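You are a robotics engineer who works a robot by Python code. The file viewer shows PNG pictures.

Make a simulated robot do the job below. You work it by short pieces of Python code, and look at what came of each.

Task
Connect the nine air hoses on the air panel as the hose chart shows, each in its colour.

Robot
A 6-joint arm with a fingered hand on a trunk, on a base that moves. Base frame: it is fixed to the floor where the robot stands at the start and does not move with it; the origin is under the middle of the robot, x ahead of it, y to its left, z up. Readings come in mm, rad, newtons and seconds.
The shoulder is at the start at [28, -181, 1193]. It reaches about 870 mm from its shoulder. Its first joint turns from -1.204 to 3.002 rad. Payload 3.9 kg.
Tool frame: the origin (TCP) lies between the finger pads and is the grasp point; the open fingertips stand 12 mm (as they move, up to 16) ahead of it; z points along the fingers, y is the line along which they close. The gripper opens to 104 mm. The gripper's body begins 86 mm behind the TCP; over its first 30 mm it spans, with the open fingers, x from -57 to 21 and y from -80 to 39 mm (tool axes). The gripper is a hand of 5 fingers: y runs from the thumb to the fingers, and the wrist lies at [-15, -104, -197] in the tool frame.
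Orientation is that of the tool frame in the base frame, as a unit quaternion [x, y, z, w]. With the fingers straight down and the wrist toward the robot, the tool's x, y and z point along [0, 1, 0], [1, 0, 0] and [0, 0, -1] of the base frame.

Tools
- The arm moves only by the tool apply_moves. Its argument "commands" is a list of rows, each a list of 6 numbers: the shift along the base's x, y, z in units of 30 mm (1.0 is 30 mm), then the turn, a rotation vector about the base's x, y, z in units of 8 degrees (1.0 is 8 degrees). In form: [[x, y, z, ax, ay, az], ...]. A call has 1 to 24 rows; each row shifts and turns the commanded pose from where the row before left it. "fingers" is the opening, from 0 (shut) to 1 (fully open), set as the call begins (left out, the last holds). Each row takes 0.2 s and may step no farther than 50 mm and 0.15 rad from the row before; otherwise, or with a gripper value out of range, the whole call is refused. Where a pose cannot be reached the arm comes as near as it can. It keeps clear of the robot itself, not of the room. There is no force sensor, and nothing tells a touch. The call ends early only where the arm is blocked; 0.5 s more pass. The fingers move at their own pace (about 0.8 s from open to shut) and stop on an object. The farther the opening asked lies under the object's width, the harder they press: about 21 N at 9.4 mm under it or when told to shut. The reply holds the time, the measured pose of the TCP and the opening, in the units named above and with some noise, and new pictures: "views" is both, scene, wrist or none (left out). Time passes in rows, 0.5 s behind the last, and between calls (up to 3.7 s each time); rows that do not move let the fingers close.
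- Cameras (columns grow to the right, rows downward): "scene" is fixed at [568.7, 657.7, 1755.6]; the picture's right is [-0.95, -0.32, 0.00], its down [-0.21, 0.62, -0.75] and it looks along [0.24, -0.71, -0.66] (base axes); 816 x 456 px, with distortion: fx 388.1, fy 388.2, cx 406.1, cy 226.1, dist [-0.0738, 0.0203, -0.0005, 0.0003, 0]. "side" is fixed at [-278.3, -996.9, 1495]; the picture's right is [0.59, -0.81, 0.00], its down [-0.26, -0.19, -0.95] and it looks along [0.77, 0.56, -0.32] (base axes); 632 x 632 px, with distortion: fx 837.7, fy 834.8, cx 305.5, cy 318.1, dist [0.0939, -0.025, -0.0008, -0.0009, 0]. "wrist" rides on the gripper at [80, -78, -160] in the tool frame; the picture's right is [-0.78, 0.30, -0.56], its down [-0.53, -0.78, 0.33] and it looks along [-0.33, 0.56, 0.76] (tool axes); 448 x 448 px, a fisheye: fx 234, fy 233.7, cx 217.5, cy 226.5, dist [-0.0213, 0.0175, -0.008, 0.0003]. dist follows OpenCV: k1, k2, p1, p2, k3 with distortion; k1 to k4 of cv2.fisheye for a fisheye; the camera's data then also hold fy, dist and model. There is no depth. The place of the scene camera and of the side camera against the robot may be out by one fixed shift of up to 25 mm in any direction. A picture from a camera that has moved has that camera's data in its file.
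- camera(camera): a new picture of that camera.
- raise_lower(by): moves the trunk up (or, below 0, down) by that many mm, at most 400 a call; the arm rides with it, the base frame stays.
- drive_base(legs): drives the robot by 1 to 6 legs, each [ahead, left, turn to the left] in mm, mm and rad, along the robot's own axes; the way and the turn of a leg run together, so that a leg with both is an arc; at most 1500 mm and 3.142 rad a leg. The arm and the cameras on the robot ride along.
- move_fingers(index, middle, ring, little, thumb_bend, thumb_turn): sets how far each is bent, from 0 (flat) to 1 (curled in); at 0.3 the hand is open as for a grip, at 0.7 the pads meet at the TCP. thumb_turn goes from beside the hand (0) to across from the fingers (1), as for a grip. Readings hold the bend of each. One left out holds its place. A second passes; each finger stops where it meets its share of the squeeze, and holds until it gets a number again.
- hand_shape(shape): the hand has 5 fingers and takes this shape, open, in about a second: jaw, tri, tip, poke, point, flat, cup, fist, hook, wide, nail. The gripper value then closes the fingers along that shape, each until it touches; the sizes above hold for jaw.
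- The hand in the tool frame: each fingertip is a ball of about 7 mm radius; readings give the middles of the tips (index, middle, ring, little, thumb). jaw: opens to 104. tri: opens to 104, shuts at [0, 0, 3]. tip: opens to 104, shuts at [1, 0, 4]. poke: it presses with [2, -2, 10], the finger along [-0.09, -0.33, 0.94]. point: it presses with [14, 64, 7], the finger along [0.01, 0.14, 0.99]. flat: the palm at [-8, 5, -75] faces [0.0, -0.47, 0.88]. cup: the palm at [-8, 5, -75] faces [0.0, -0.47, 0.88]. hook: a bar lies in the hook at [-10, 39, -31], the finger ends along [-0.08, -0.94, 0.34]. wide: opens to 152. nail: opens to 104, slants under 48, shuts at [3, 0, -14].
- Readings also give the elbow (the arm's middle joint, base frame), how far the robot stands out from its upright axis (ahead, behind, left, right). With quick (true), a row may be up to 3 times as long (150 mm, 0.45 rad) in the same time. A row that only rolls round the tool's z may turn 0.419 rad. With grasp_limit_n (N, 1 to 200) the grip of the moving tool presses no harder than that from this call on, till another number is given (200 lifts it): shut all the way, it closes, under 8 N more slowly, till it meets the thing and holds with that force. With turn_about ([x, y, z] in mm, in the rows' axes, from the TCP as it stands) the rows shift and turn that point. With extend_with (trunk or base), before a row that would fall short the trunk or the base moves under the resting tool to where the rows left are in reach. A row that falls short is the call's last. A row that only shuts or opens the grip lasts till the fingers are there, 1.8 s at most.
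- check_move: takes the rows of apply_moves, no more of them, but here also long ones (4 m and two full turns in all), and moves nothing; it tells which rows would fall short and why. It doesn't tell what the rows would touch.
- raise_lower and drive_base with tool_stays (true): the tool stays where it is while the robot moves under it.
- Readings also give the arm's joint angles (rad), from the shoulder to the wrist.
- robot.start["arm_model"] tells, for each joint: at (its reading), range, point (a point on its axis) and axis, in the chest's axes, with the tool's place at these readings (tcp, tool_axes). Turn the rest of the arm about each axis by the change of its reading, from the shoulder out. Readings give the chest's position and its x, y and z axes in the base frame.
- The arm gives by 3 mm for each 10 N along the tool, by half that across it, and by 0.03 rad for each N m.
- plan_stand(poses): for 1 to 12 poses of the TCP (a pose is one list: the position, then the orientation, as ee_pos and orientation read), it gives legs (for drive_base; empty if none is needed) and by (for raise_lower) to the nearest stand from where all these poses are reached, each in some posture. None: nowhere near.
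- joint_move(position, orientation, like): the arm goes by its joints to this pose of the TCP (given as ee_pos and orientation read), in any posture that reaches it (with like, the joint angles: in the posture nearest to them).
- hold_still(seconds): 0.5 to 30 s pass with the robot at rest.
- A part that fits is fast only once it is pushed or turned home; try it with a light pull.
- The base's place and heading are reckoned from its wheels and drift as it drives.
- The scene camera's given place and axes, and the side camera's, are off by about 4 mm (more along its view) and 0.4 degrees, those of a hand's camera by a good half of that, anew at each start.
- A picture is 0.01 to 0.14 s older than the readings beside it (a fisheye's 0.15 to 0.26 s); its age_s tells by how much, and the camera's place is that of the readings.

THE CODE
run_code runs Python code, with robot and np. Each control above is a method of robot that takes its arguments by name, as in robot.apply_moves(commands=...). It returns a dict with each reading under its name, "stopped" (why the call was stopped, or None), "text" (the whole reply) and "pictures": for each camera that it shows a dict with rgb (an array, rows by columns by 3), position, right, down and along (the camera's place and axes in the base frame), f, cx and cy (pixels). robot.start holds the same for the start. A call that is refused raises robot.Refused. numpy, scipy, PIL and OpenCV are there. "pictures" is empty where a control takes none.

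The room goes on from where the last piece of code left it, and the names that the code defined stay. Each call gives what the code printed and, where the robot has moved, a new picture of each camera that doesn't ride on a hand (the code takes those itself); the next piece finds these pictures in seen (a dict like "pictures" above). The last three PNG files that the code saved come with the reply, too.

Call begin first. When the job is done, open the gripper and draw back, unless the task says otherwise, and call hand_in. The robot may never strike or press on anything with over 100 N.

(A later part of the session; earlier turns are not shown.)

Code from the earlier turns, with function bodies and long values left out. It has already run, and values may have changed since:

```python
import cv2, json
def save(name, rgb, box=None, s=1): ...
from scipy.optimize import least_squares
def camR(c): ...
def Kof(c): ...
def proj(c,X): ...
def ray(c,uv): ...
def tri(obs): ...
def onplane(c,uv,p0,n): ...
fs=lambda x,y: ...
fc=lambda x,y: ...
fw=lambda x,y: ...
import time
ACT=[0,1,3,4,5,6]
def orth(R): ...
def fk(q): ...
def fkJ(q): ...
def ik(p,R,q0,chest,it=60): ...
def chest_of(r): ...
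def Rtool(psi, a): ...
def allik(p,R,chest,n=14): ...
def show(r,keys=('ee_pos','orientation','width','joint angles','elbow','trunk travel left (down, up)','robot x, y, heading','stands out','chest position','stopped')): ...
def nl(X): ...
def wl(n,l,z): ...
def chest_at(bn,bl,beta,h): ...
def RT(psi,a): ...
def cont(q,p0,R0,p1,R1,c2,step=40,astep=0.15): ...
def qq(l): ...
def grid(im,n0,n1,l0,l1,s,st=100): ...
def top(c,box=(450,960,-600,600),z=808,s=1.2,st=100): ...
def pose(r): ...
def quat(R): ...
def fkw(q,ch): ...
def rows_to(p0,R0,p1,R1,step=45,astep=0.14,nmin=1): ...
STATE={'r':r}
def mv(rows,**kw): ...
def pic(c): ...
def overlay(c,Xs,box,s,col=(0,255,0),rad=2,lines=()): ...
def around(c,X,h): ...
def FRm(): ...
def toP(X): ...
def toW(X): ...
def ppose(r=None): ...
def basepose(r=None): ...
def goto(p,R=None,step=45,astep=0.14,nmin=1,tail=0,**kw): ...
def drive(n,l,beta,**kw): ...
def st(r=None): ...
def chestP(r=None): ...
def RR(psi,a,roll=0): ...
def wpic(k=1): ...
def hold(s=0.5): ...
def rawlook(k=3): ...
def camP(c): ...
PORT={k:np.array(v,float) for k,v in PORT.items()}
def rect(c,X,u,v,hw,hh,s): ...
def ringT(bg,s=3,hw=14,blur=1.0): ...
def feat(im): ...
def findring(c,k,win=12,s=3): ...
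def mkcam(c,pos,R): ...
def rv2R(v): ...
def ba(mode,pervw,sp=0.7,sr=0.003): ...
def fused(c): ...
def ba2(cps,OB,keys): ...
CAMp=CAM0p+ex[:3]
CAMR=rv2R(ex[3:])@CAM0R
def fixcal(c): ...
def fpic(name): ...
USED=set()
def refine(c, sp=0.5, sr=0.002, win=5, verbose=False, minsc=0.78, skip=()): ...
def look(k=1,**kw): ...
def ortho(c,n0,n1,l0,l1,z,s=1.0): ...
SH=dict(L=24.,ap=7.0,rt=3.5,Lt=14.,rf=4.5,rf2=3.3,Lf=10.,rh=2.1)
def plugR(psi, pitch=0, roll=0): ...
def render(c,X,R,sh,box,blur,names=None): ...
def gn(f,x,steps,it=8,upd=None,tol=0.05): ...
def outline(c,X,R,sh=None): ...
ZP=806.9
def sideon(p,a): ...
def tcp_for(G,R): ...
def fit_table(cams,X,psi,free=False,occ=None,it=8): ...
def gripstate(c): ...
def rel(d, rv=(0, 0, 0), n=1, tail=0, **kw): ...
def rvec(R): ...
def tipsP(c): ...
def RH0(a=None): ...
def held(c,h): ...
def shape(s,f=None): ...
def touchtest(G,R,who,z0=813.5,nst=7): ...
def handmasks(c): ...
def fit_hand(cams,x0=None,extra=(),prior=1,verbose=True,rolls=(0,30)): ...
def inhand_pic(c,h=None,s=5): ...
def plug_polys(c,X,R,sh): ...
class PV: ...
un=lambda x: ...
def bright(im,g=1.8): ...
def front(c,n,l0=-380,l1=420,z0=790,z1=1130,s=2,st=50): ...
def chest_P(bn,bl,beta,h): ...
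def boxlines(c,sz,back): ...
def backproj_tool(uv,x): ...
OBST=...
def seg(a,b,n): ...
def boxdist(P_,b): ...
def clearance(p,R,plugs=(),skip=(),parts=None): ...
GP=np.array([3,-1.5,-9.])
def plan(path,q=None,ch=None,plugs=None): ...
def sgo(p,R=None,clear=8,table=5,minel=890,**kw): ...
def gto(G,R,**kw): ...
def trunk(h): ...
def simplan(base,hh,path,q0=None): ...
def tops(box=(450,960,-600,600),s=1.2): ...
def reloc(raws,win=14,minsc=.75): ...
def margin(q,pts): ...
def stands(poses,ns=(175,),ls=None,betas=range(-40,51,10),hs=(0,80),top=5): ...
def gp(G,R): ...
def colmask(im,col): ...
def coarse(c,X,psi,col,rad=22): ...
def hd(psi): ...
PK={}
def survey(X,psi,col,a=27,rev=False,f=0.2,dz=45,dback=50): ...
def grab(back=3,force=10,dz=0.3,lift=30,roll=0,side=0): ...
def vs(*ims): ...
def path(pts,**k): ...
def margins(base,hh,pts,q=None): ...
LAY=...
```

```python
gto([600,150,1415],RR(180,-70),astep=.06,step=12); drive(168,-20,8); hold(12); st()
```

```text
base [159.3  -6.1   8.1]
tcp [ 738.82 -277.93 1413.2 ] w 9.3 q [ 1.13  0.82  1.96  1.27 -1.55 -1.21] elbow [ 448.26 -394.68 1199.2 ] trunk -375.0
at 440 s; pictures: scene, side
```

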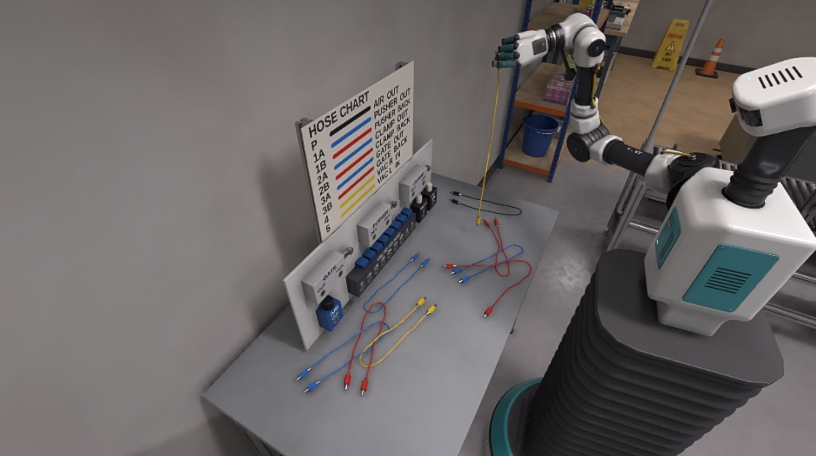

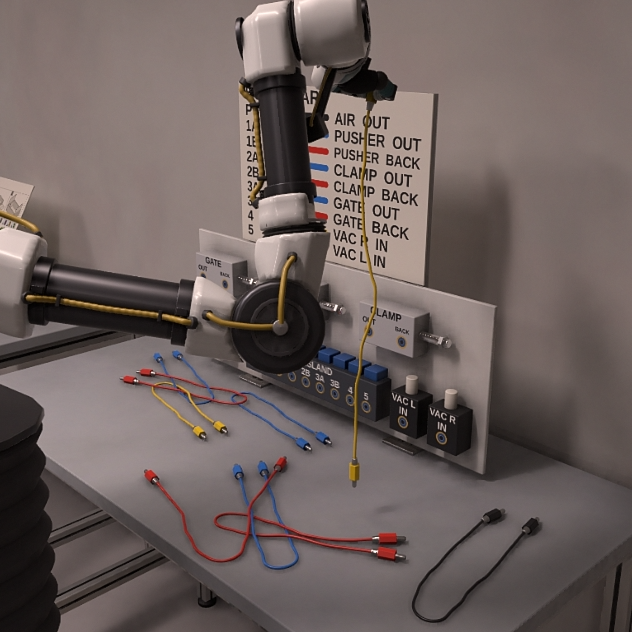

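```python
gto([790,-220,1410],RR(180,-70),astep=.06,step=6); hold(2)
path([([790,-220,1360],RR(180,-70)),([680,-210,1190],RR(185,-45)),([670,-250,1000],RR(185,-20)),([780,-275,835],RR(175,-10))]); st()
save('a.png',tops((450,900,-500,100),1.3))
```

```text
tcp [ 782.47 -275.89  820.2 ] w 9.6 q [ 0.84  0.38  0.72  0.91 -1.47 -1.71] elbow [ 462.39 -274.84 1087.1 ] trunk -375.0
at 458 s; pictures: scene, side, a.png
```

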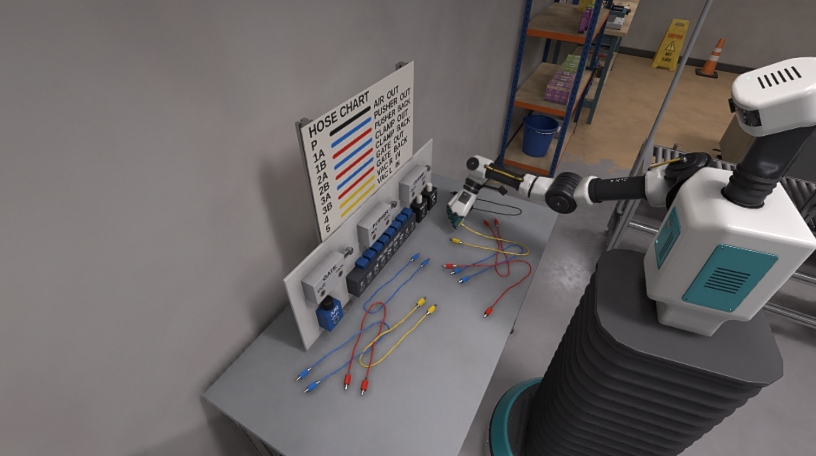

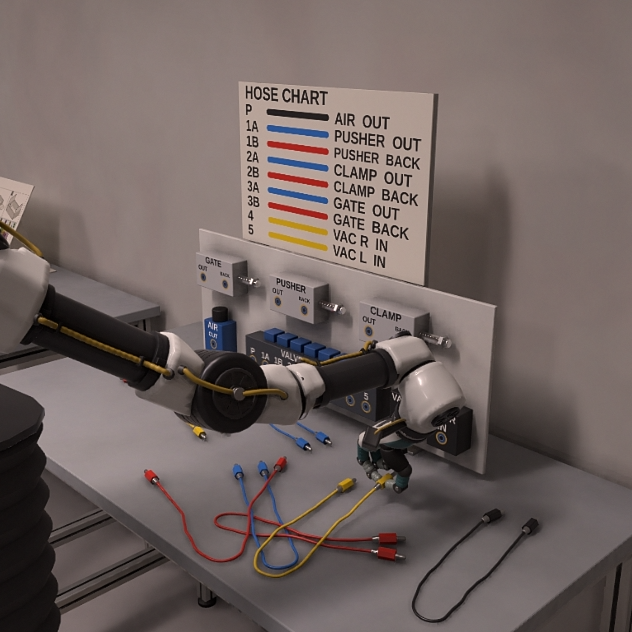

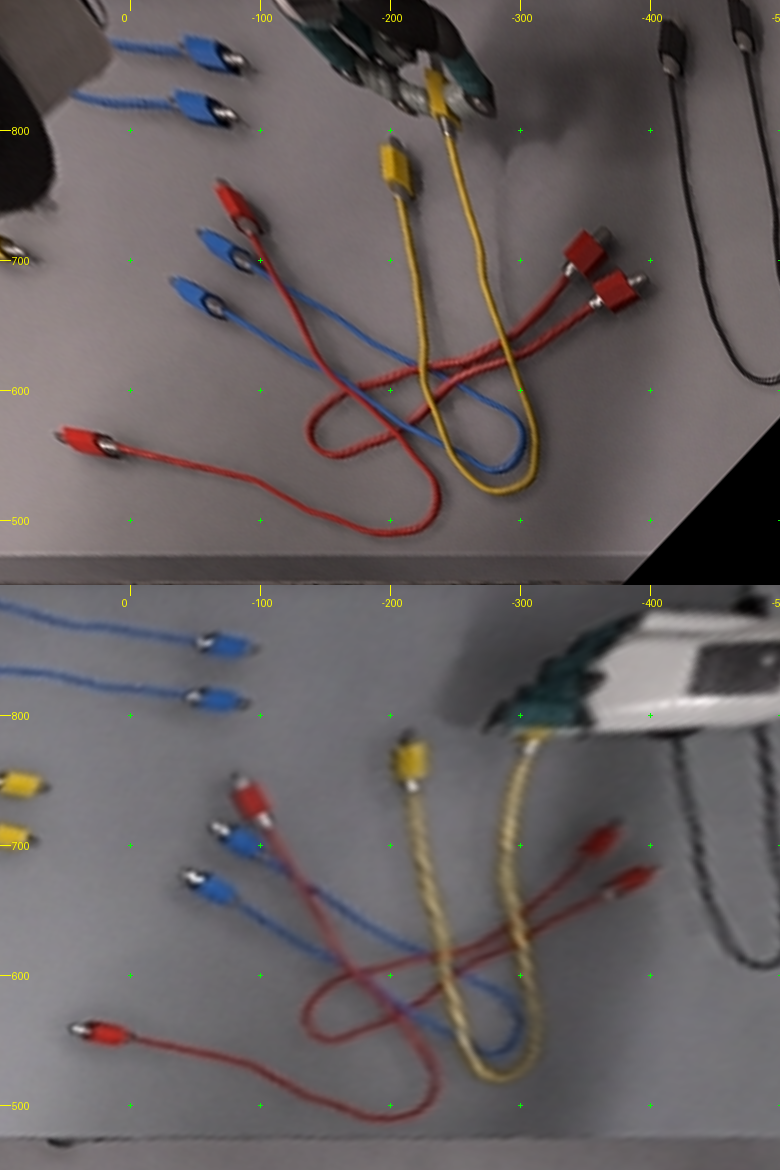

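```python
def release_on_table(z=810.5,f=0.22):
    c=look(1,sp=.7); rel([0,0,z-gripstate(c)[2]],n=3); mv([[0]*6]*2,fingers=f); rel([0,0,25],n=3); rel([0,0,45],n=2)
reloc([rawlook(1)],win=18)
gto([778,-278,830],RR(175,-6)); release_on_table()
GP=np.array([3,-1.5,-12.]) 
for k,pl in [('5',[]),('VL',['5']),('VR',['5','VL']),('4',['5','VL','VR'])]:
    for a in (20,24,28):
        print(k,a,[(ro,clearance(PORT[k]-[15,0,0]-RR(0,a,ro)@GP,RR(0,a,ro),pl,parts=['cam','bar','palm'])[0][0],clearance(PORT[k]-[15,0,0]-RR(0,a,ro)@GP,RR(0,a,ro),pl,skip=OBST)[0][0] if pl else '') for ro in (25,10,-10,-20,-30,-38,-45)])
print(stands([gp([768,-205,807],RR(5,27)),gp([820,-131,875],RR(0,25,-40)),gp([880,-131,875],RR(0,25,-40)),gp([785,-275,807],RR(0,27)),gp([880,-214,875],RR(0,25,-30))],ns=(172,),hs=(0,40),betas=range(20,46,5),ls=range(-50,301,50)))
```

```text
reloc [ 1.84 -0.33] -0.2 [9] maxres 0.12
reloc [-0.03 -0.04] -0.0 [8] maxres 0.07
Traceback (most recent call last):
  File "code69", line 5, in <module>
    gto([778,-278,830],RR(175,-6)); release_on_table()
    ~~~^^^^^^^^^^^^^^^^^^^^^^^^^^^
  File "code50", line 23, in gto
    def gto(G,R,**kw): return sgo(np.array(G,float)-R@GN,R,**kw)
                              ~~~^^^^^^^^^^^^^^^^^^^^^^^^^^^^^^^
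  File "code50", line 19, in sgo
    if o is None or o['clear'][0]<clear or o['table']<table or o['elbow']<minel or o['q2']<-0.2: raise Exception(f'unsafe/unreachable {np.round(p)} {o}')
                                                                                                 ^^^^^^^^^^^^^^^^^^^^^^^^^^^^^^^^^^^^^^^^^^^^^^^^^^^^^^^^
Exception: unsafe/unreachable [ 782. -278.  816.] None
at 458 s; pictures: scene, side
```

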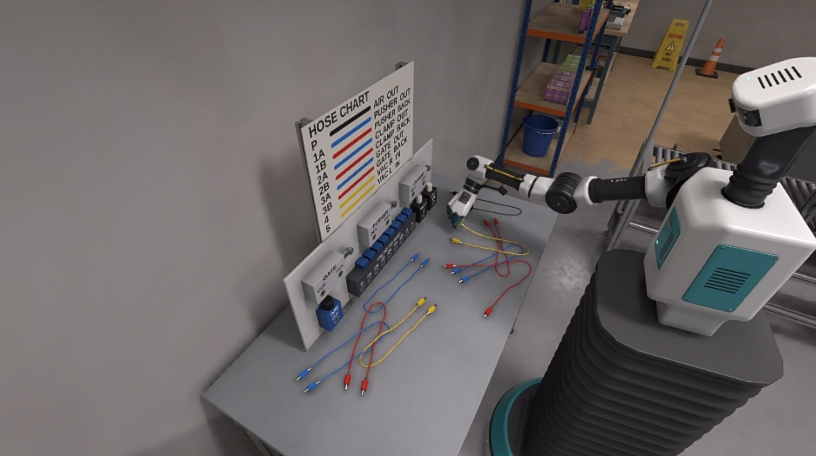

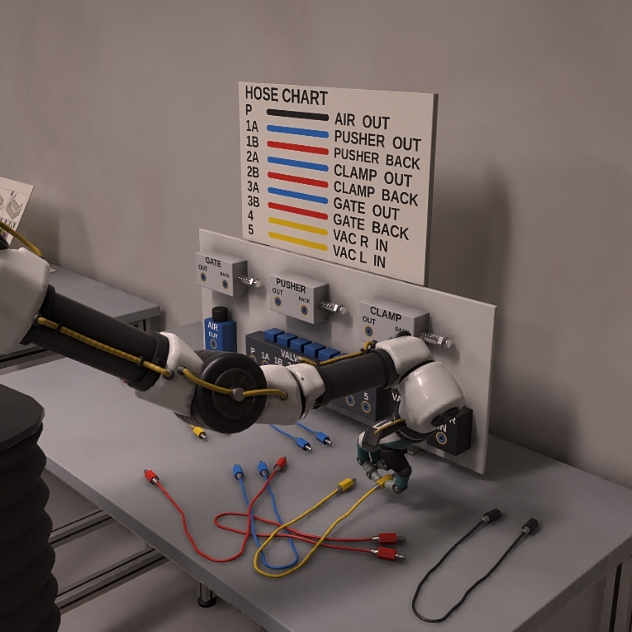

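```python
gto([770,-280,828],RR(173,-10)); release_on_table(811)
GP=np.array([3,-1.5,-12.]) 
for k,pl in [('5',[]),('VL',['5']),('VR',['5','VL']),('4',['5','VL','VR'])]:
    for a in (20,24,28):
        print(k,a,[(ro,clearance(PORT[k]-[15,0,0]-RR(0,a,ro)@GP,RR(0,a,ro),pl,parts=['cam','bar','palm'])[0][0],clearance(PORT[k]-[15,0,0]-RR(0,a,ro)@GP,RR(0,a,ro),pl,skip=OBST)[0][0] if pl else '') for ro in (25,10,-10,-20,-30,-38,-45)])
print(stands([gp([768,-205,807],RR(5,27)),gp([820,-131,875],RR(0,25,-40)),gp([880,-131,875],RR(0,25,-40)),gp([785,-275,807],RR(0,27)),gp([880,-214,875],RR(0,25,-30))],ns=(172,),hs=(0,40),betas=range(20,46,5),ls=range(-50,301,50)))
```

```text
5 20 [(25, -7.1, ''), (10, 10.4, ''), (-10, -8.5, ''), (-20, -19.2, ''), (-30, -5.5, ''), (-38, 3.3, ''), (-45, -7.6, '')]
5 24 [(25, -4.5, ''), (10, 14.6, ''), (-10, -1.6, ''), (-20, -10.5, ''), (-30, -3.2, ''), (-38, 6.5, ''), (-45, -0.8, '')]
5 28 [(25, 1.6, ''), (10, 19.4, ''), (-10, 8.8, ''), (-20, 2.2, ''), (-30, 2.2, ''), (-38, 16.7, ''), (-45, 8.9, '')]
VL 20 [(25, -7.5, 38.7), (10, -13.7, 33.5), (-10, -6.6, 25.8), (-20, 4.4, 17.8), (-30, 16.5, 12.3), (-38, 3.3, 7.0), (-45, -7.6, 1.1)]
VL 24 [(25, -4.5, 38.4), (10, -7.5, 33.4), (-10, -3.5, 25.8), (-20, 5.2, 18.4), (-30, 20.5, 13.6), (-38, 6.5, 7.1), (-45, -0.8, 0.7)]
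VL 28 [(25, 1.6, 38.2), (10, 1.6, 33.3), (-10, 1.6, 26.0), (-20, 15.7, 19.2), (-30, 24.0, 14.0), (-38, 16.7, 7.4), (-45, 8.9, 1.8)]
VR 20 [(25, 17.3, 35.7), (10, -2.8, 30.5), (-10, -22.5, 23.0), (-20, -21.9, 15.2), (-30, -5.5, 9.5), (-38, 3.3, 4.7), (-45, -7.6, -0.7)]
VR 24 [(25, 20.8, 35.5), (10, -2.4, 30.4), (-10, -10.5, 23.1), (-20, -10.5, 15.8), (-30, -3.2, 10.9), (-38, 6.5, 4.6), (-45, -0.8, -0.2)]
VR 28 [(25, 27.0, 35.3), (10, 9.1, 30.3), (-10, 1.6, 23.2), (-20, 1.6, 16.7), (-30, 2.2, 11.8), (-38, 16.7, 4.8), (-45, 8.9, 0.6)]
4 20 [(25, 1.2, -9.8), (10, 7.3, -6.2), (-10, -19.8, -2.1), (-20, -21.9, 2.9), (-30, -5.5, 8.0), (-38, 3.3, 11.8), (-45, -7.6, 14.3)]
4 24 [(25, 4.9, -8.6), (10, 12.4, -6.2), (-10, -10.5, -2.4), (-20, -10.5, 2.5), (-30, -3.2, 7.6), (-38, 6.5, 11.6), (-45, -0.8, 14.1)]
4 28 [(25, 8.5, -9.5), (10, 21.6, -6.2), (-10, 1.6, -2.8), (-20, 1.6, 2.1), (-30, 2.2, 7.2), (-38, 16.7, 11.2), (-45, 8.9, 13.9)]
[(np.float64(1.3), 172, 100, 30, 40, [0.5, 0.4, 1.0, -0.8, -1.4, 2.1]), (np.float64(1.3), 172, 50, 35, 40, [0.4, 0.4, 1.0, -0.8, -1.5, 2.1]), (np.float64(1.23), 172, 150, 25, 40, [0.5, 0.4, 0.9, -0.9, -1.3, 2.1]), (np.float64(1.15), 172, 200, 25, 40, [0.5, 0.5, 0.8, -0.8, -1.2, 2.1]), (np.float64(1.1), 172, 50, 30, 40, [0.5, 0.3, 0.9, -0.9, -1.5, 2.1])]
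at 465 s; pictures: scene, side
```

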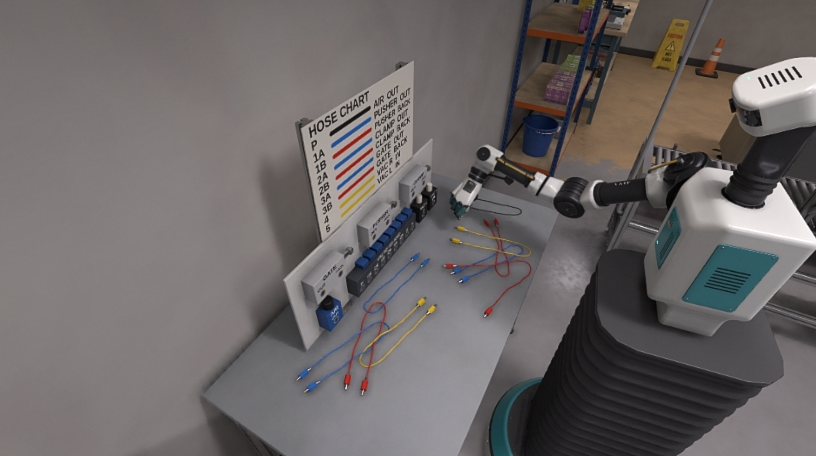

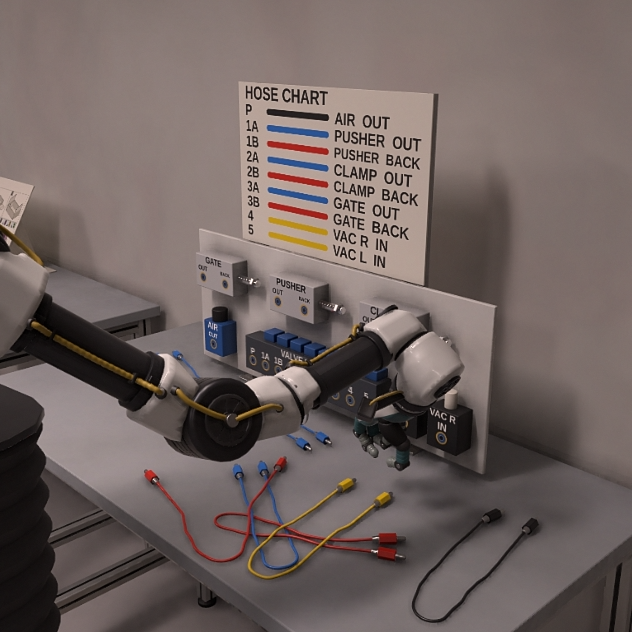

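```python
def epath(pts,**k):
    o=plan([gp(G,R) for G,R in pts])
    if o is None: raise Exception('path unreachable: '+str([plan([gp(G,R) for G,R in pts[:i+1]]) is not None for i in range(len(pts))]))
    for G,R in pts: gto(G,R,**k)
epath([([720,-260,940],RR(170,-5)),([700,-280,950],RR(90,15)),([700,-330,950],RR(-10,27))])
drive(170,100,30); trunk(40); st()
gto([760,-200,930],RR(20,30)); reloc([rawlook(1)])
save('a.png',survey([768,-207],5,'yellow',a=27))
```

```text
base [169.1  95.6  29.9]
tcp [795.04   5.56 937.8 ] w 23.2 q [ 0.42  0.11  1.73 -0.66 -1.81  1.75] elbow [427.86  -6.05 940.6 ] trunk -339.0
Traceback (most recent call last):
  File "code71", line 8, in <module>
    gto([760,-200,930],RR(20,30)); reloc([rawlook(1)])
    ~~~^^^^^^^^^^^^^^^^^^^^^^^^^^
  File "code50", line 23, in gto
    def gto(G,R,**kw): return sgo(np.array(G,float)-R@GN,R,**kw)
                              ~~~^^^^^^^^^^^^^^^^^^^^^^^^^^^^^^^
  File "code50", line 19, in sgo
    if o is None or o['clear'][0]<clear or o['table']<table or o['elbow']<minel or o['q2']<-0.2: raise Exception(f'unsafe/unreachable {np.round(p)} {o}')
                                                                                                 ^^^^^^^^^^^^^^^^^^^^^^^^^^^^^^^^^^^^^^^^^^^^^^^^^^^^^^^^
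Exception: unsafe/unreachable [ 765. -198.  916.] None
at 476 s; pictures: scene, side
```

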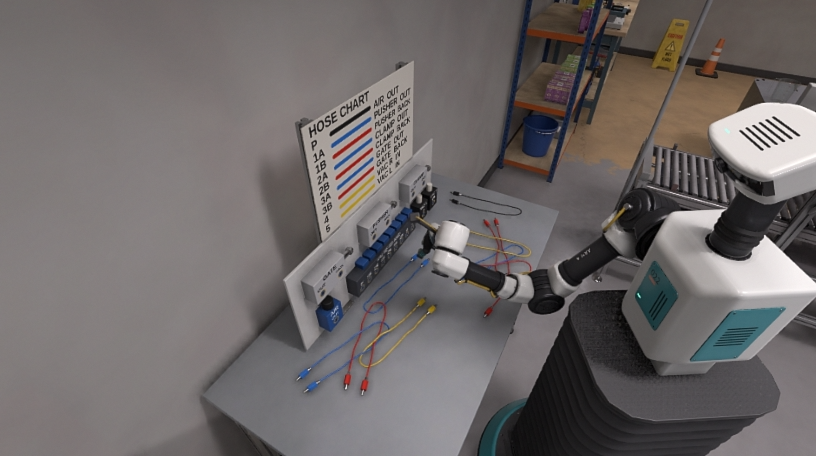

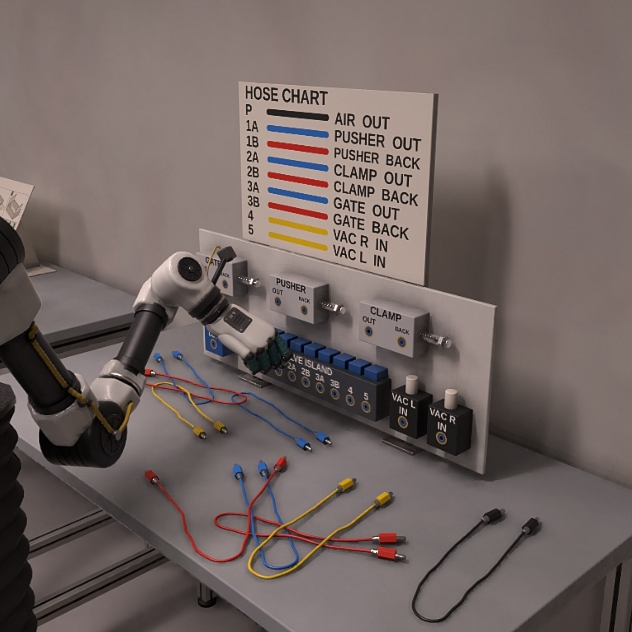

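```python
def pickposes(X,psi,a=27,rev=False):
    ph=psi+(180 if rev else 0); R=RR(ph,a); X=np.array([X[0],X[1],ZP],float)
    return [gp(X-hd(ph)*50+[0,0,100],R),gp(X,R)]
def portposes(k,a=25,ro=-38): R=RR(0,a,ro); return [gp(PORT[k]-[90,0,-10],R),gp(PORT[k]-[12,0,0],R)]
t0=time.time()
print(stands(pickposes([768,-207],5)+portposes('5')+pickposes([775,-280],-5)+portposes('VL',25,-30),ns=(172,),hs=(0,20,40),betas=range(15,36,5),ls=range(-50,251,50)),time.time()-t0)
```

```text
[(np.float64(0.87), 172, 200, 15, 20, [0.7, 0.3, 0.7, -1.0, -1.2, 2.0]), (np.float64(0.78), 172, 150, 15, 20, [0.7, 0.2, 0.7, -1.1, -1.2, 2.0]), (np.float64(0.76), 172, 150, 20, 40, [0.7, 0.3, 0.7, -1.0, -1.3, 2.1]), (np.float64(0.72), 172, 100, 20, 20, [0.7, 0.3, 0.8, -1.0, -1.3, 2.0]), (np.float64(0.59), 172, 100, 20, 40, [0.7, 0.2, 0.7, -1.1, -1.3, 2.1])] 2.0981369018554688
at 476 s; pictures: none, as the robot has not moved
```

```python
drive(173,140,18); trunk(25); st()
gto([760,-200,930],RR(20,30)); reloc([rawlook(1)])
save('a.png',survey([768,-207],5,'yellow',a=27))
```

```text
base [178.1 145.   18.4]
tcp [767.21 -74.46 937.6 ] w 23.2 q [ 0.45  0.12  1.76 -0.67 -1.84  1.71] elbow [416.53  -6.88 930.2 ] trunk -324.0
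reloc [-0.26  0.45] 0.16 [8] maxres 0.06
reloc [-0.   -0.01] 0.0 [8] maxres 0.06
plug [ 761.33 -211.11  806.9 ] 5.1 score 0.98 rms [4.0] | free [ 761.26 -211.07  807.27] 5.0 [-0.22 -4.6 ] rings 2
at 482 s; pictures: scene, side, a.png
```

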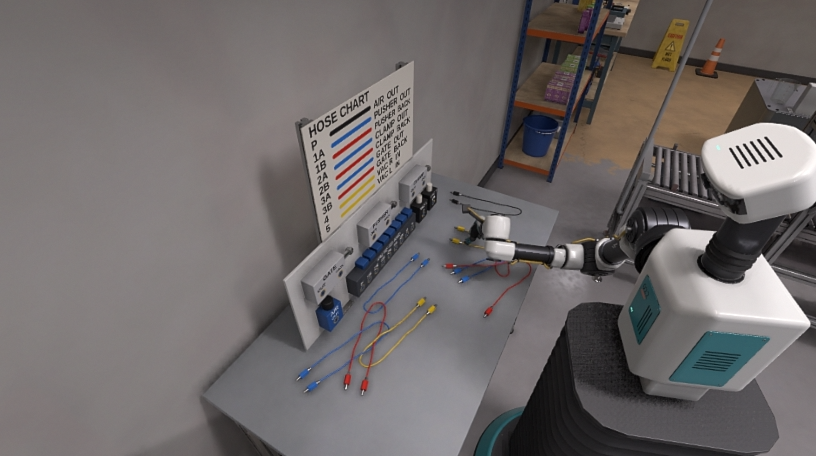

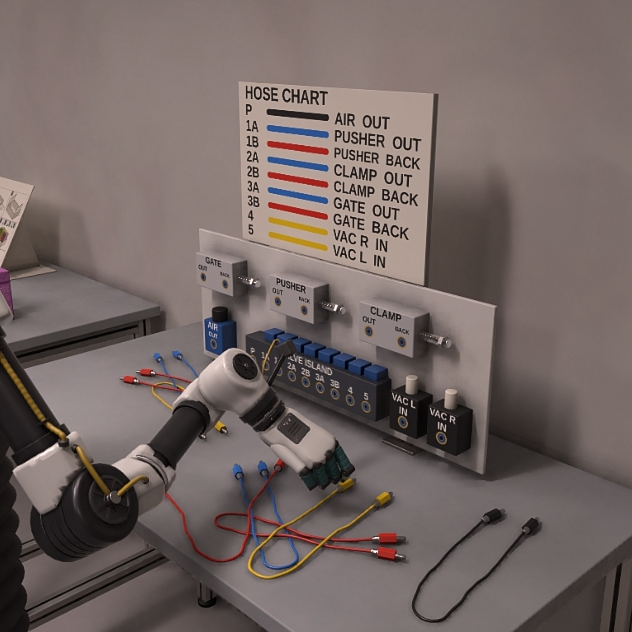

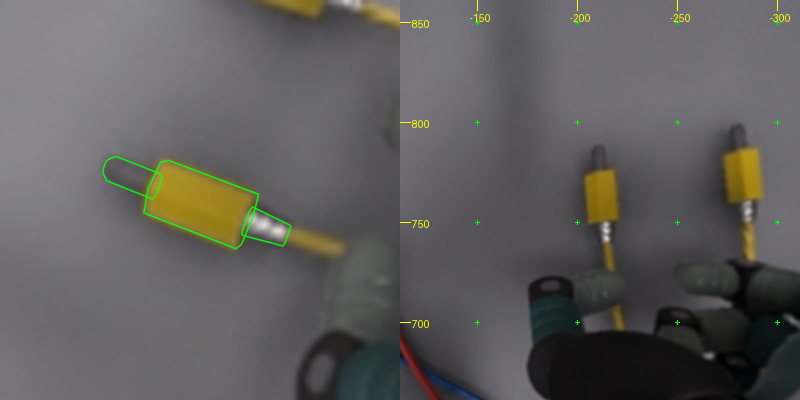

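```python
TILT=27.
im1=grab(back=3,force=10)
h=fit_hand([PK['c2']],[3,0.4,-1,0,0,0],prior=.3)
R=RR(0,27,-38); path([([800,-150,880],R)]); c=look(2,verbose=True); sd=fpic('side'); st()
h=fit_hand([c],h['x'],prior=.3); Xh,Rh=held(c,h); print(Xh,Rh[:,0])
save('a.png',vs(im1,np.hstack([bright(overlay(c,[],(100,120,320,340),3,lines=outline(c,Xh,Rh)),1.3),bright(overlay(sd,[],around(sd,Xh,28),12,lines=outline(sd,Xh,Rh))[:660],1.4),bright(overlay(sd,[],around(sd,Xh,22),12),1.4).repeat(1,0)[np.r_[0:528,[527]*132]]])))
```

```text
tips before [[ -2.23 -16.58   1.45]
 [ -2.93  19.42   2.01]] after [ -2.18 -10.8    1.11  -3.38  15.59   2.52] w 12.2
width 12.0
inhand [ 2.64  0.9  -0.2   1.99  3.1  -8.2 ] sd [0.12 0.45 0.89 1.49 2.69 1.29] rms [3.0]
rings ['CO', 'CB', '3B', '4', '5'] shift [-0.24 -1.24 -0.84] [ 0.04  0.05 -0.09] max res px 0.05
tcp [ 804.32 -158.1   868.5 ] w 10.5 q [ 0.39  0.17  1.18 -1.23 -1.45  1.97] elbow [403.05 -35.08 920.2 ] trunk -324.0
inhand [  1.74   1.23  -0.52   1.16  -0.16 -12.62] sd [0.12 0.38 0.78 0.38 0.46 0.95] rms [4.7]
[ 803.43 -149.53  878.17] [ 1.    0.01 -0.01]
at 495 s; pictures: scene, side, a.png
```

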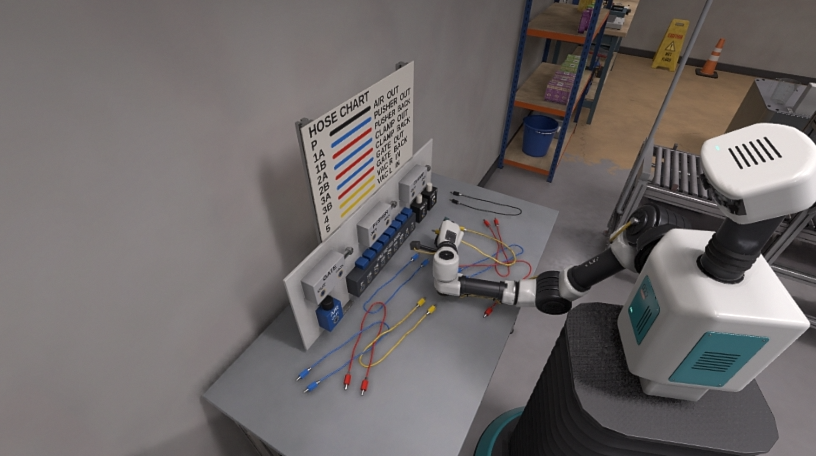

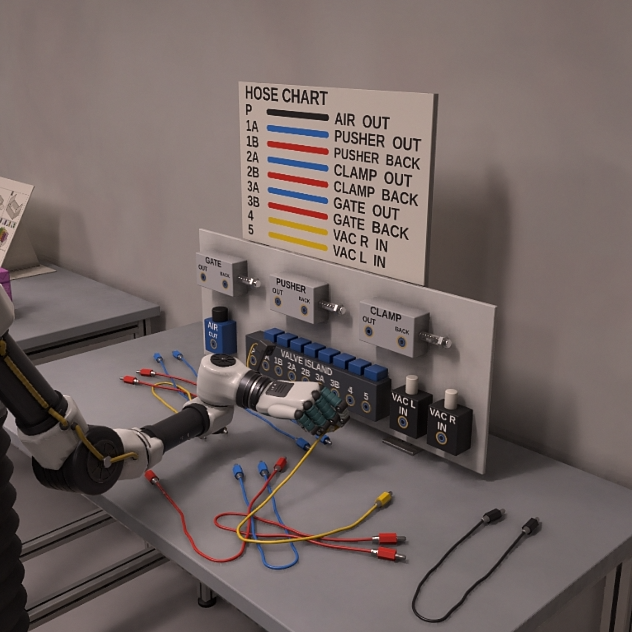

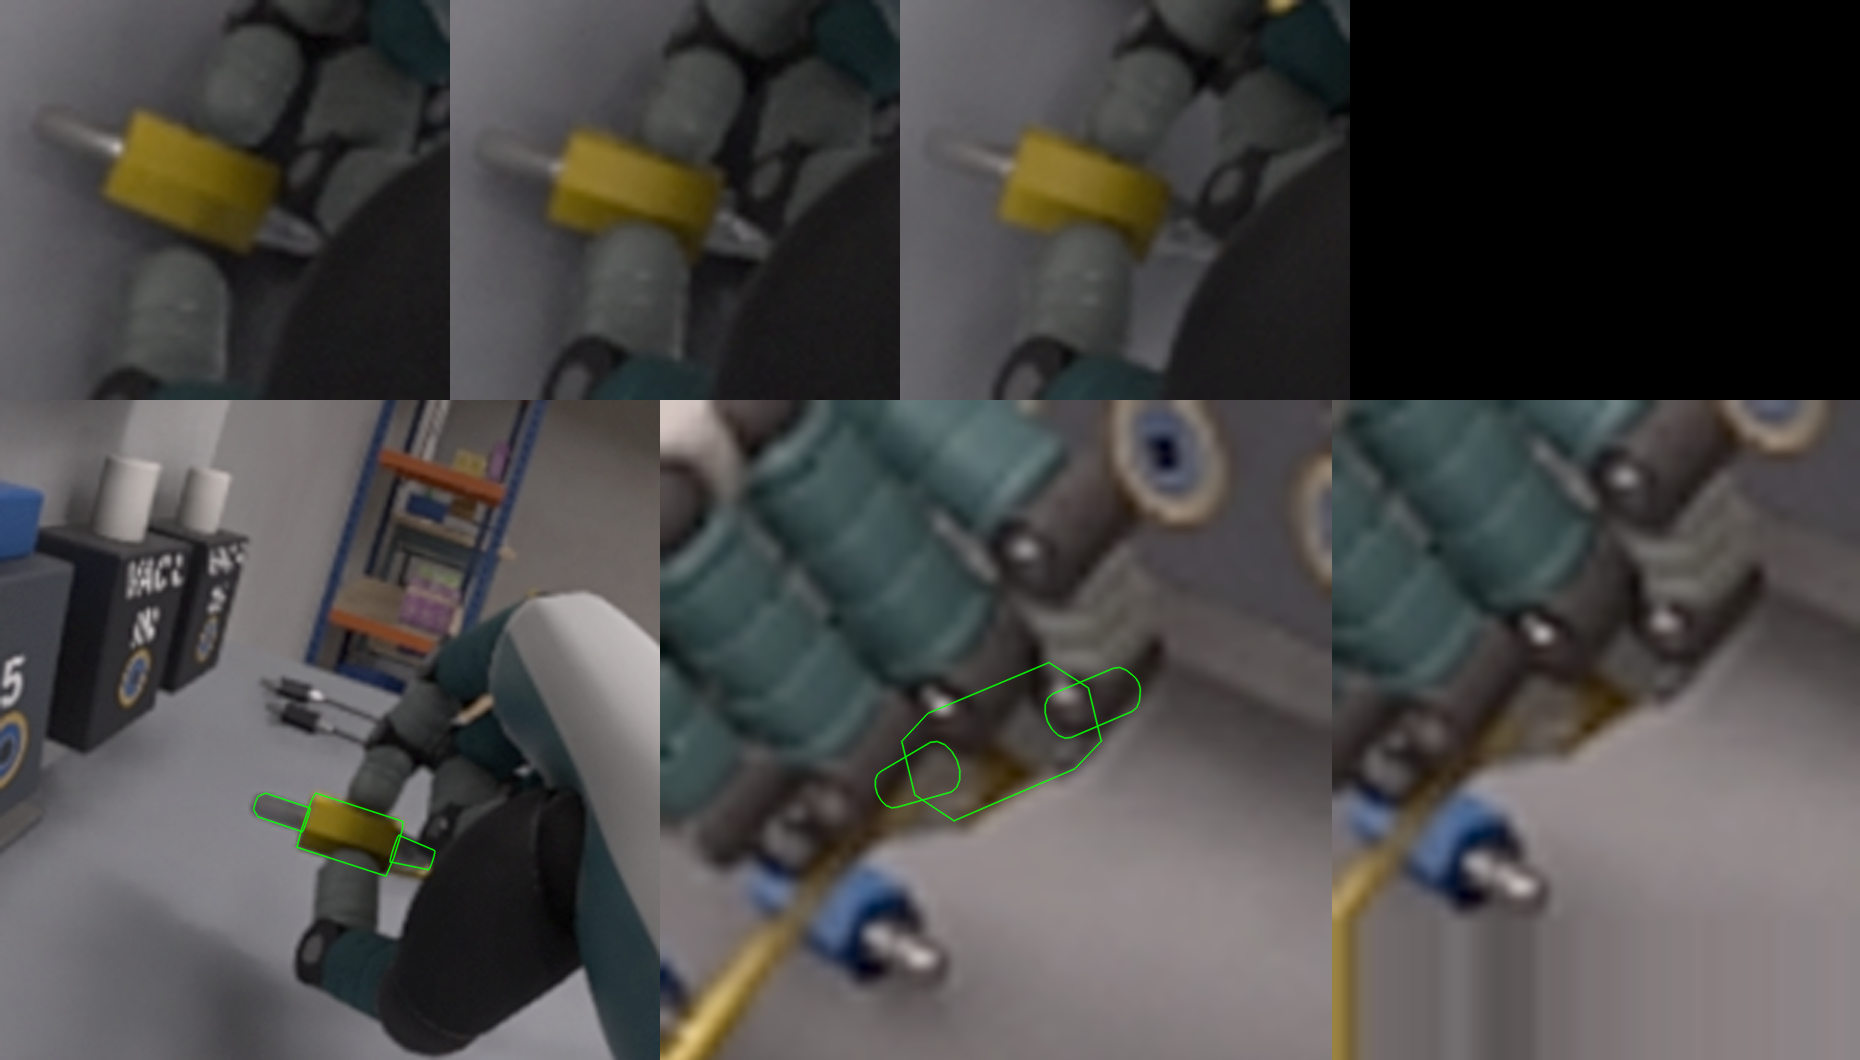

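```python
TIPL=SH['L']/2+SH['Lt']; EX=np.array([1.,0,0])
def rot_to(a,b):
    v=np.cross(a,b); s=np.linalg.norm(v); return rv2R(v/s*np.arctan2(s,a@b)) if s>1e-9 else np.eye(3)
def target(h,k,gap,ro,off=(0,0)):
    R=RR(0,TILT,ro); R=rot_to(R@h['R'][:,0],EX)@R
    tip=PORT[k]+[-gap,off[0],off[1]]
    return tip-R@(h['X']+TIPL*h['R'][:,0]),R
def tiperr(c,h,k):
    X,R=held(c,h); u=R[:,0]; return X+TIPL*u-PORT[k],np.degrees([np.arctan2(u[1],u[0]),np.arcsin(u[2])])
def servo(c,h,k,gap,ro,off=(0,0),n=2,turn=True):
    p,R=target(h,k,gap,ro,off)
    if not turn:
        X,Rp=held(c,h); return rel(PORT[k]+[-gap,off[0],off[1]]-X-TIPL*Rp[:,0],n=n)
    return rel(p-c['tp'],rvec(R@c['tR'].T),n=n)
def portpic(c,h,k,s=6):
    an=np.linspace(0,6.3,30); ring=lambda r_:PORT[k]+r_*np.c_[an*0,np.cos(an),np.sin(an)]
    return bright(overlay(c,[],(150,210,260,300),s,lines=outline(c,*held(c,h))+[ring(11.6),ring(3.8)]),1.4)
K='5'; RO=-38
print(clearance(*target(h,K,-13.8,RO))[:3])
sgo(*target(h,K,30,RO),step=15); c=look(2,verbose=True); h=fit_hand([c],h['x'],prior=.3); print(tiperr(c,h,K)); ims=[portpic(c,h,K)]
servo(c,h,K,6,RO); c=look(2,verbose=True); h1=fit_hand([c],h['x'],prior=.3); print(tiperr(c,h,K),tiperr(c,h1,K)); ims.append(portpic(c,h,K))
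sd=fpic('side'); sc=fpic('scene'); Xh,Rh=held(c,h)
save('a.png',vs(np.hstack(ims),np.hstack([bright(overlay(s_,[PORT[K]],around(s_,Xh,hh),z_,lines=outline(s_,Xh,Rh)),1.4) for s_,hh,z_ in ((sd,24,12),(sc,16,18))])))
```

```text
[(5.6, 'thumb', 'valve'), (7.1, 'index', 'valve'), (10.7, 'cam', 'sol')]
rings ['CO', '3A', '3B', '4'] shift [ 0.4  -0.93  0.57] [ 0.06  0.03 -0.06] max res px 0.03
inhand [  2.76   0.59  -0.76   0.46   3.23 -11.28] sd [0.1  0.36 0.76 0.71 1.46 1.04] rms [4.3]
(array([-30.84,  -1.21,   0.98]), array([1.15, 2.92]))
no rings
inhand [  2.87   0.68  -0.53   0.69   3.75 -10.07] sd [0.1  0.34 0.76 0.98 2.14 1.28] rms [3.6]
(array([-4.24,  1.3 , -1.87]), array([ 0.12, -0.  ])) (array([-4.12,  1.73, -1.62]), array([0.62, 0.27]))
at 500 s; pictures: scene, side, a.png
```

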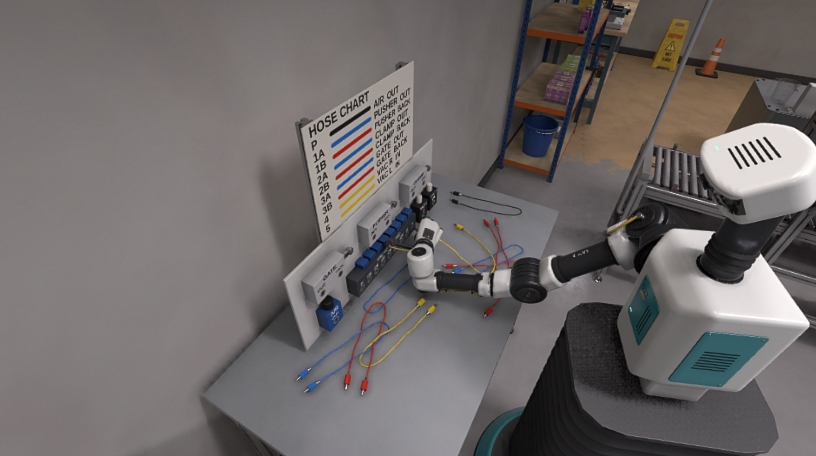

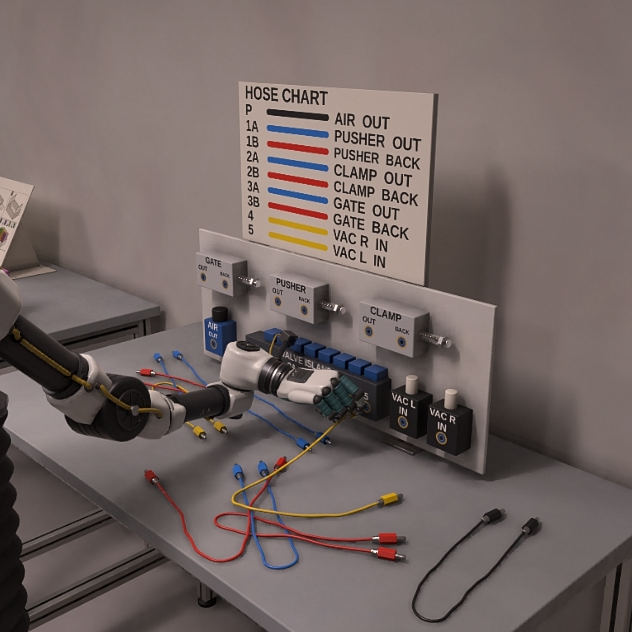

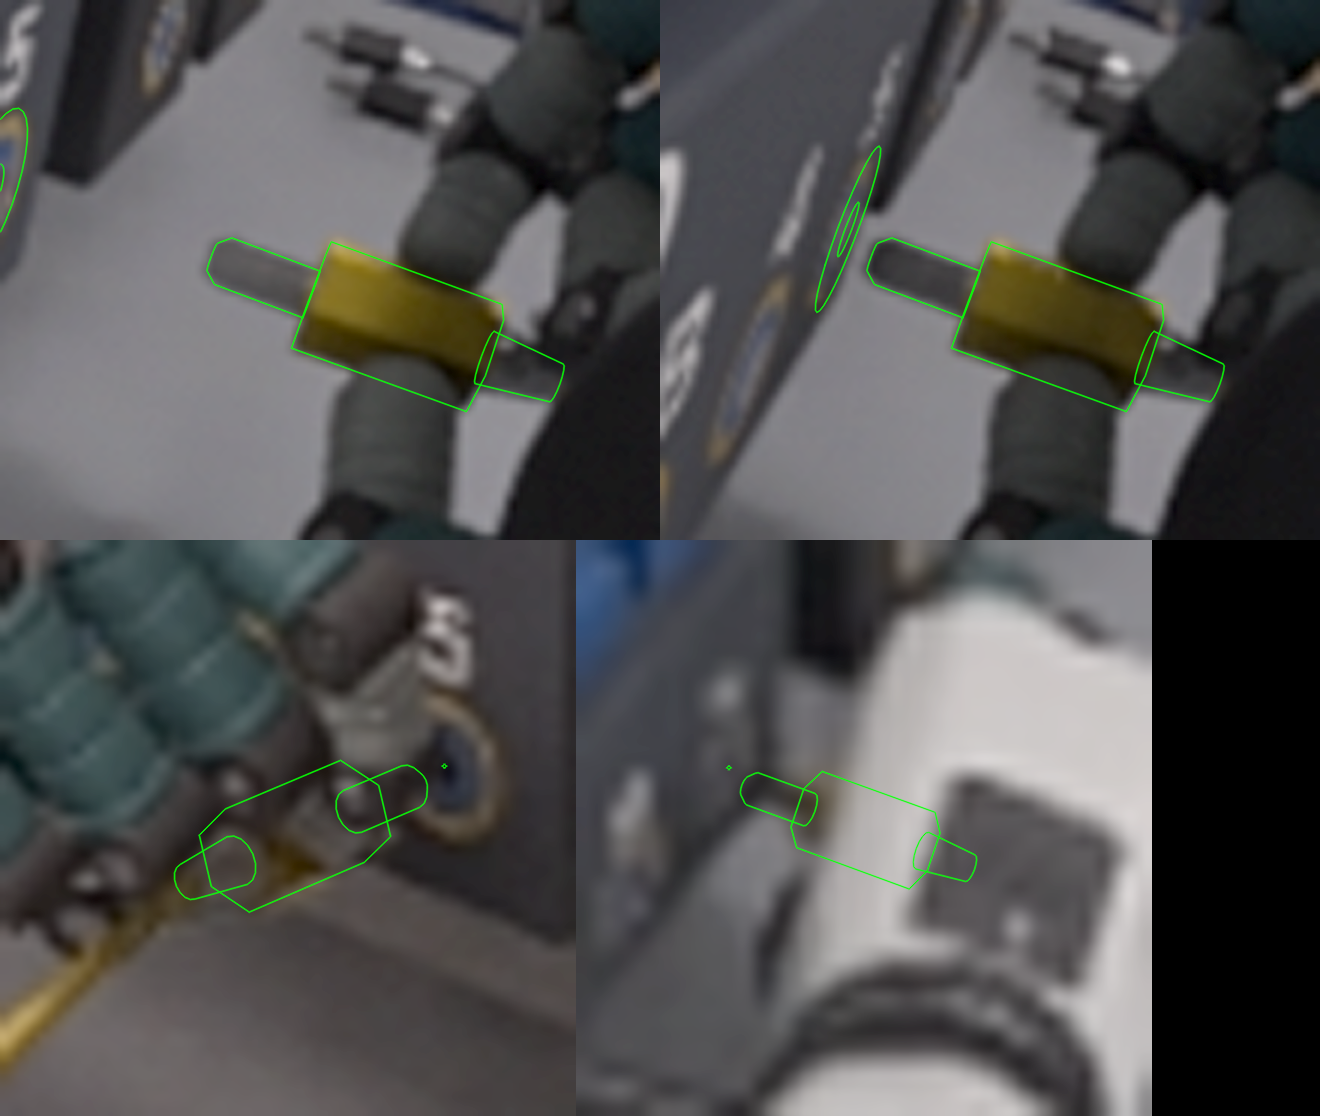

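```python
def findring2(c,k,win=4,mask=None):
    X=PORT[k]; u=proj(c,X)[0]; H,W=c['rgb'].shape[:2]; d=X-c['position']
    if d[0]<6 or np.linalg.norm(d)>330: return None
    an=np.linspace(0,2*np.pi,40); ring=lambda r_:proj(c,X+r_*np.c_[an*0,np.cos(an),np.sin(an)])
    o=ring(13.5); a=np.floor(o.min(0)).astype(int)-2; b=np.ceil(o.max(0)).astype(int)+3
    if (a-win<0).any() or b[0]+win>W or b[1]+win>H or np.hypot(*(o-[c['cx'],c['cy']]).T).max()>240: return None
    bg=(135,130,135) if X[2]>950 else ((30,55,110) if k=='AIR' else (42,42,48)); S=8; w,h_=b-a
    T=np.zeros((h_*S,w*S,3),np.uint8); T[:]=bg; f=lambda uv:(((uv-a+.5)*S-.5)*16).astype(np.int32)
    for r_,col in ((11.6,(140,110,65)),(8.8,(40,58,100)),(3.8,(15,15,20))): cv2.fillConvexPoly(T,f(ring(r_)),col,cv2.LINE_8,4)
    T=cv2.GaussianBlur(cv2.resize(T.astype(np.float32),(w,h_),interpolation=cv2.INTER_AREA),(0,0),.8)
    m=np.zeros((h_*S,w*S),np.uint8); cv2.fillConvexPoly(m,f(o),255,cv2.LINE_8,4); m=cv2.dilate(cv2.resize(m,(w,h_),interpolation=cv2.INTER_AREA),np.ones((3,3),np.uint8))>100
    F=lambda im:np.dstack([im.mean(2)*.35,im[...,0]-im[...,2]])
    t=F(T)[m]; t=(t-t.mean(0)).ravel(); t/=np.linalg.norm(t); I=F(c['rgb'].astype(np.float32)); yy,xx=np.nonzero(m)
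    def sc(s):
        v=cv2.remap(I,(xx+a[0]+s[0]).astype(np.float32)[None],(yy+a[1]+s[1]).astype(np.float32)[None],cv2.INTER_CUBIC)[0]; v=(v-v.mean(0)).ravel(); return v@t/(np.linalg.norm(v)+1e-6)
    s=np.array(max(((i,j) for i in range(-win,win+1) for j in range(-win,win+1)),key=sc),float)
    if np.abs(s).max()==win: return None
    g=np.array([(i,j) for i in(-1,0,1) for j in(-1,0,1)],float)
    for st_ in (.6,.35):
        v=np.array([sc(s+e*st_) for e in g]); co=np.linalg.lstsq(np.c_[g[:,0]**2,g[:,1]**2,g[:,0]*g[:,1],g,np.ones(9)],v,rcond=None)[0]
        s=s+np.clip(-np.linalg.solve([[2*co[0],co[2]],[co[2],2*co[1]]],co[3:5]),-1.5,1.5)*st_
    return u+s,float(sc(s)),s
def refine(c,sp=0.6,sr=0.002,win=5,verbose=False,minsc=0.78,skip=()):
    p,R=fused(c); cam=lambda p,R:mkcam(c,p+R@CAMp,CAMR@R.T); x=np.zeros(6)
    for it in range(2):
        c0=cam(p+x[:3],rv2R(x[3:])@R); ob=[]
        for k in PORT:
            if k in USED or k in skip: continue
            d=PORT[k]-c0['position']; graz=d[0]/np.linalg.norm(d)<.4
            f=findring2(c0,k) if graz else findring(c0,k,win)
            if f and f[1]>(.7 if graz else minsc): ob.append((k,)+f+(.15 if graz else .07,))
        if not ob: break
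        def res(x):
            cc=cam(p+x[:3],rv2R(x[3:])@R)
            return np.concatenate([(proj(cc,PORT[o[0]])[0]-o[1])/o[4] for o in ob]+[x[:3]/sp,x[3:]/sr])
        s=least_squares(res,x,loss='soft_l1',f_scale=2,x_scale=[1,1,1,.005,.005,.005]); x=s.x
        if all(o[4]<.1 for o in ob): break
    if verbose: print('rings',[(o[0],round(o[2],2)) for o in ob],'shift',x[:3],np.degrees(x[3:]),'max res',round(np.abs(s.fun[:-6]).max(),1) if ob else '')
    d=cam(p+x[:3],rv2R(x[3:])@R); d['tp']=p+x[:3]; d['tR']=rv2R(x[3:])@R; d['rp']=p; d['rR']=R; d['ob']=ob
    return d
c=look(2,verbose=True); print(tiperr(c,h,K)); print([(o[0],(proj(c,PORT[o[0]])[0]-o[1]).round(2)) for o in c['ob']])
an=np.linspace(0,6.3,30)
save('a.png',bright(overlay(c,[],(90,190,260,400),5,lines=[PORT[k]+11.6*np.c_[an*0,np.cos(an),np.sin(an)] for k in ['3A','3B','4','5','VL']]),1.4))
```

```text
rings [('CO', 0.81), ('3A', 0.83), ('3B', 0.81), ('4', 0.72)] shift [-0.59 -1.19  0.35] [ 0.03 -0.04 -0.1 ] max res 1.3
(array([-4.88, -0.  , -1.5 ]), array([0.03, 0.04]))
[('CO', array([-0.  ,  0.05])), ('3A', array([-0.01, -0.04])), ('3B', array([-0.1 ,  0.16])), ('4', array([ 0.2 , -0.18]))]
at 501 s; pictures: scene, side, a.png
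```

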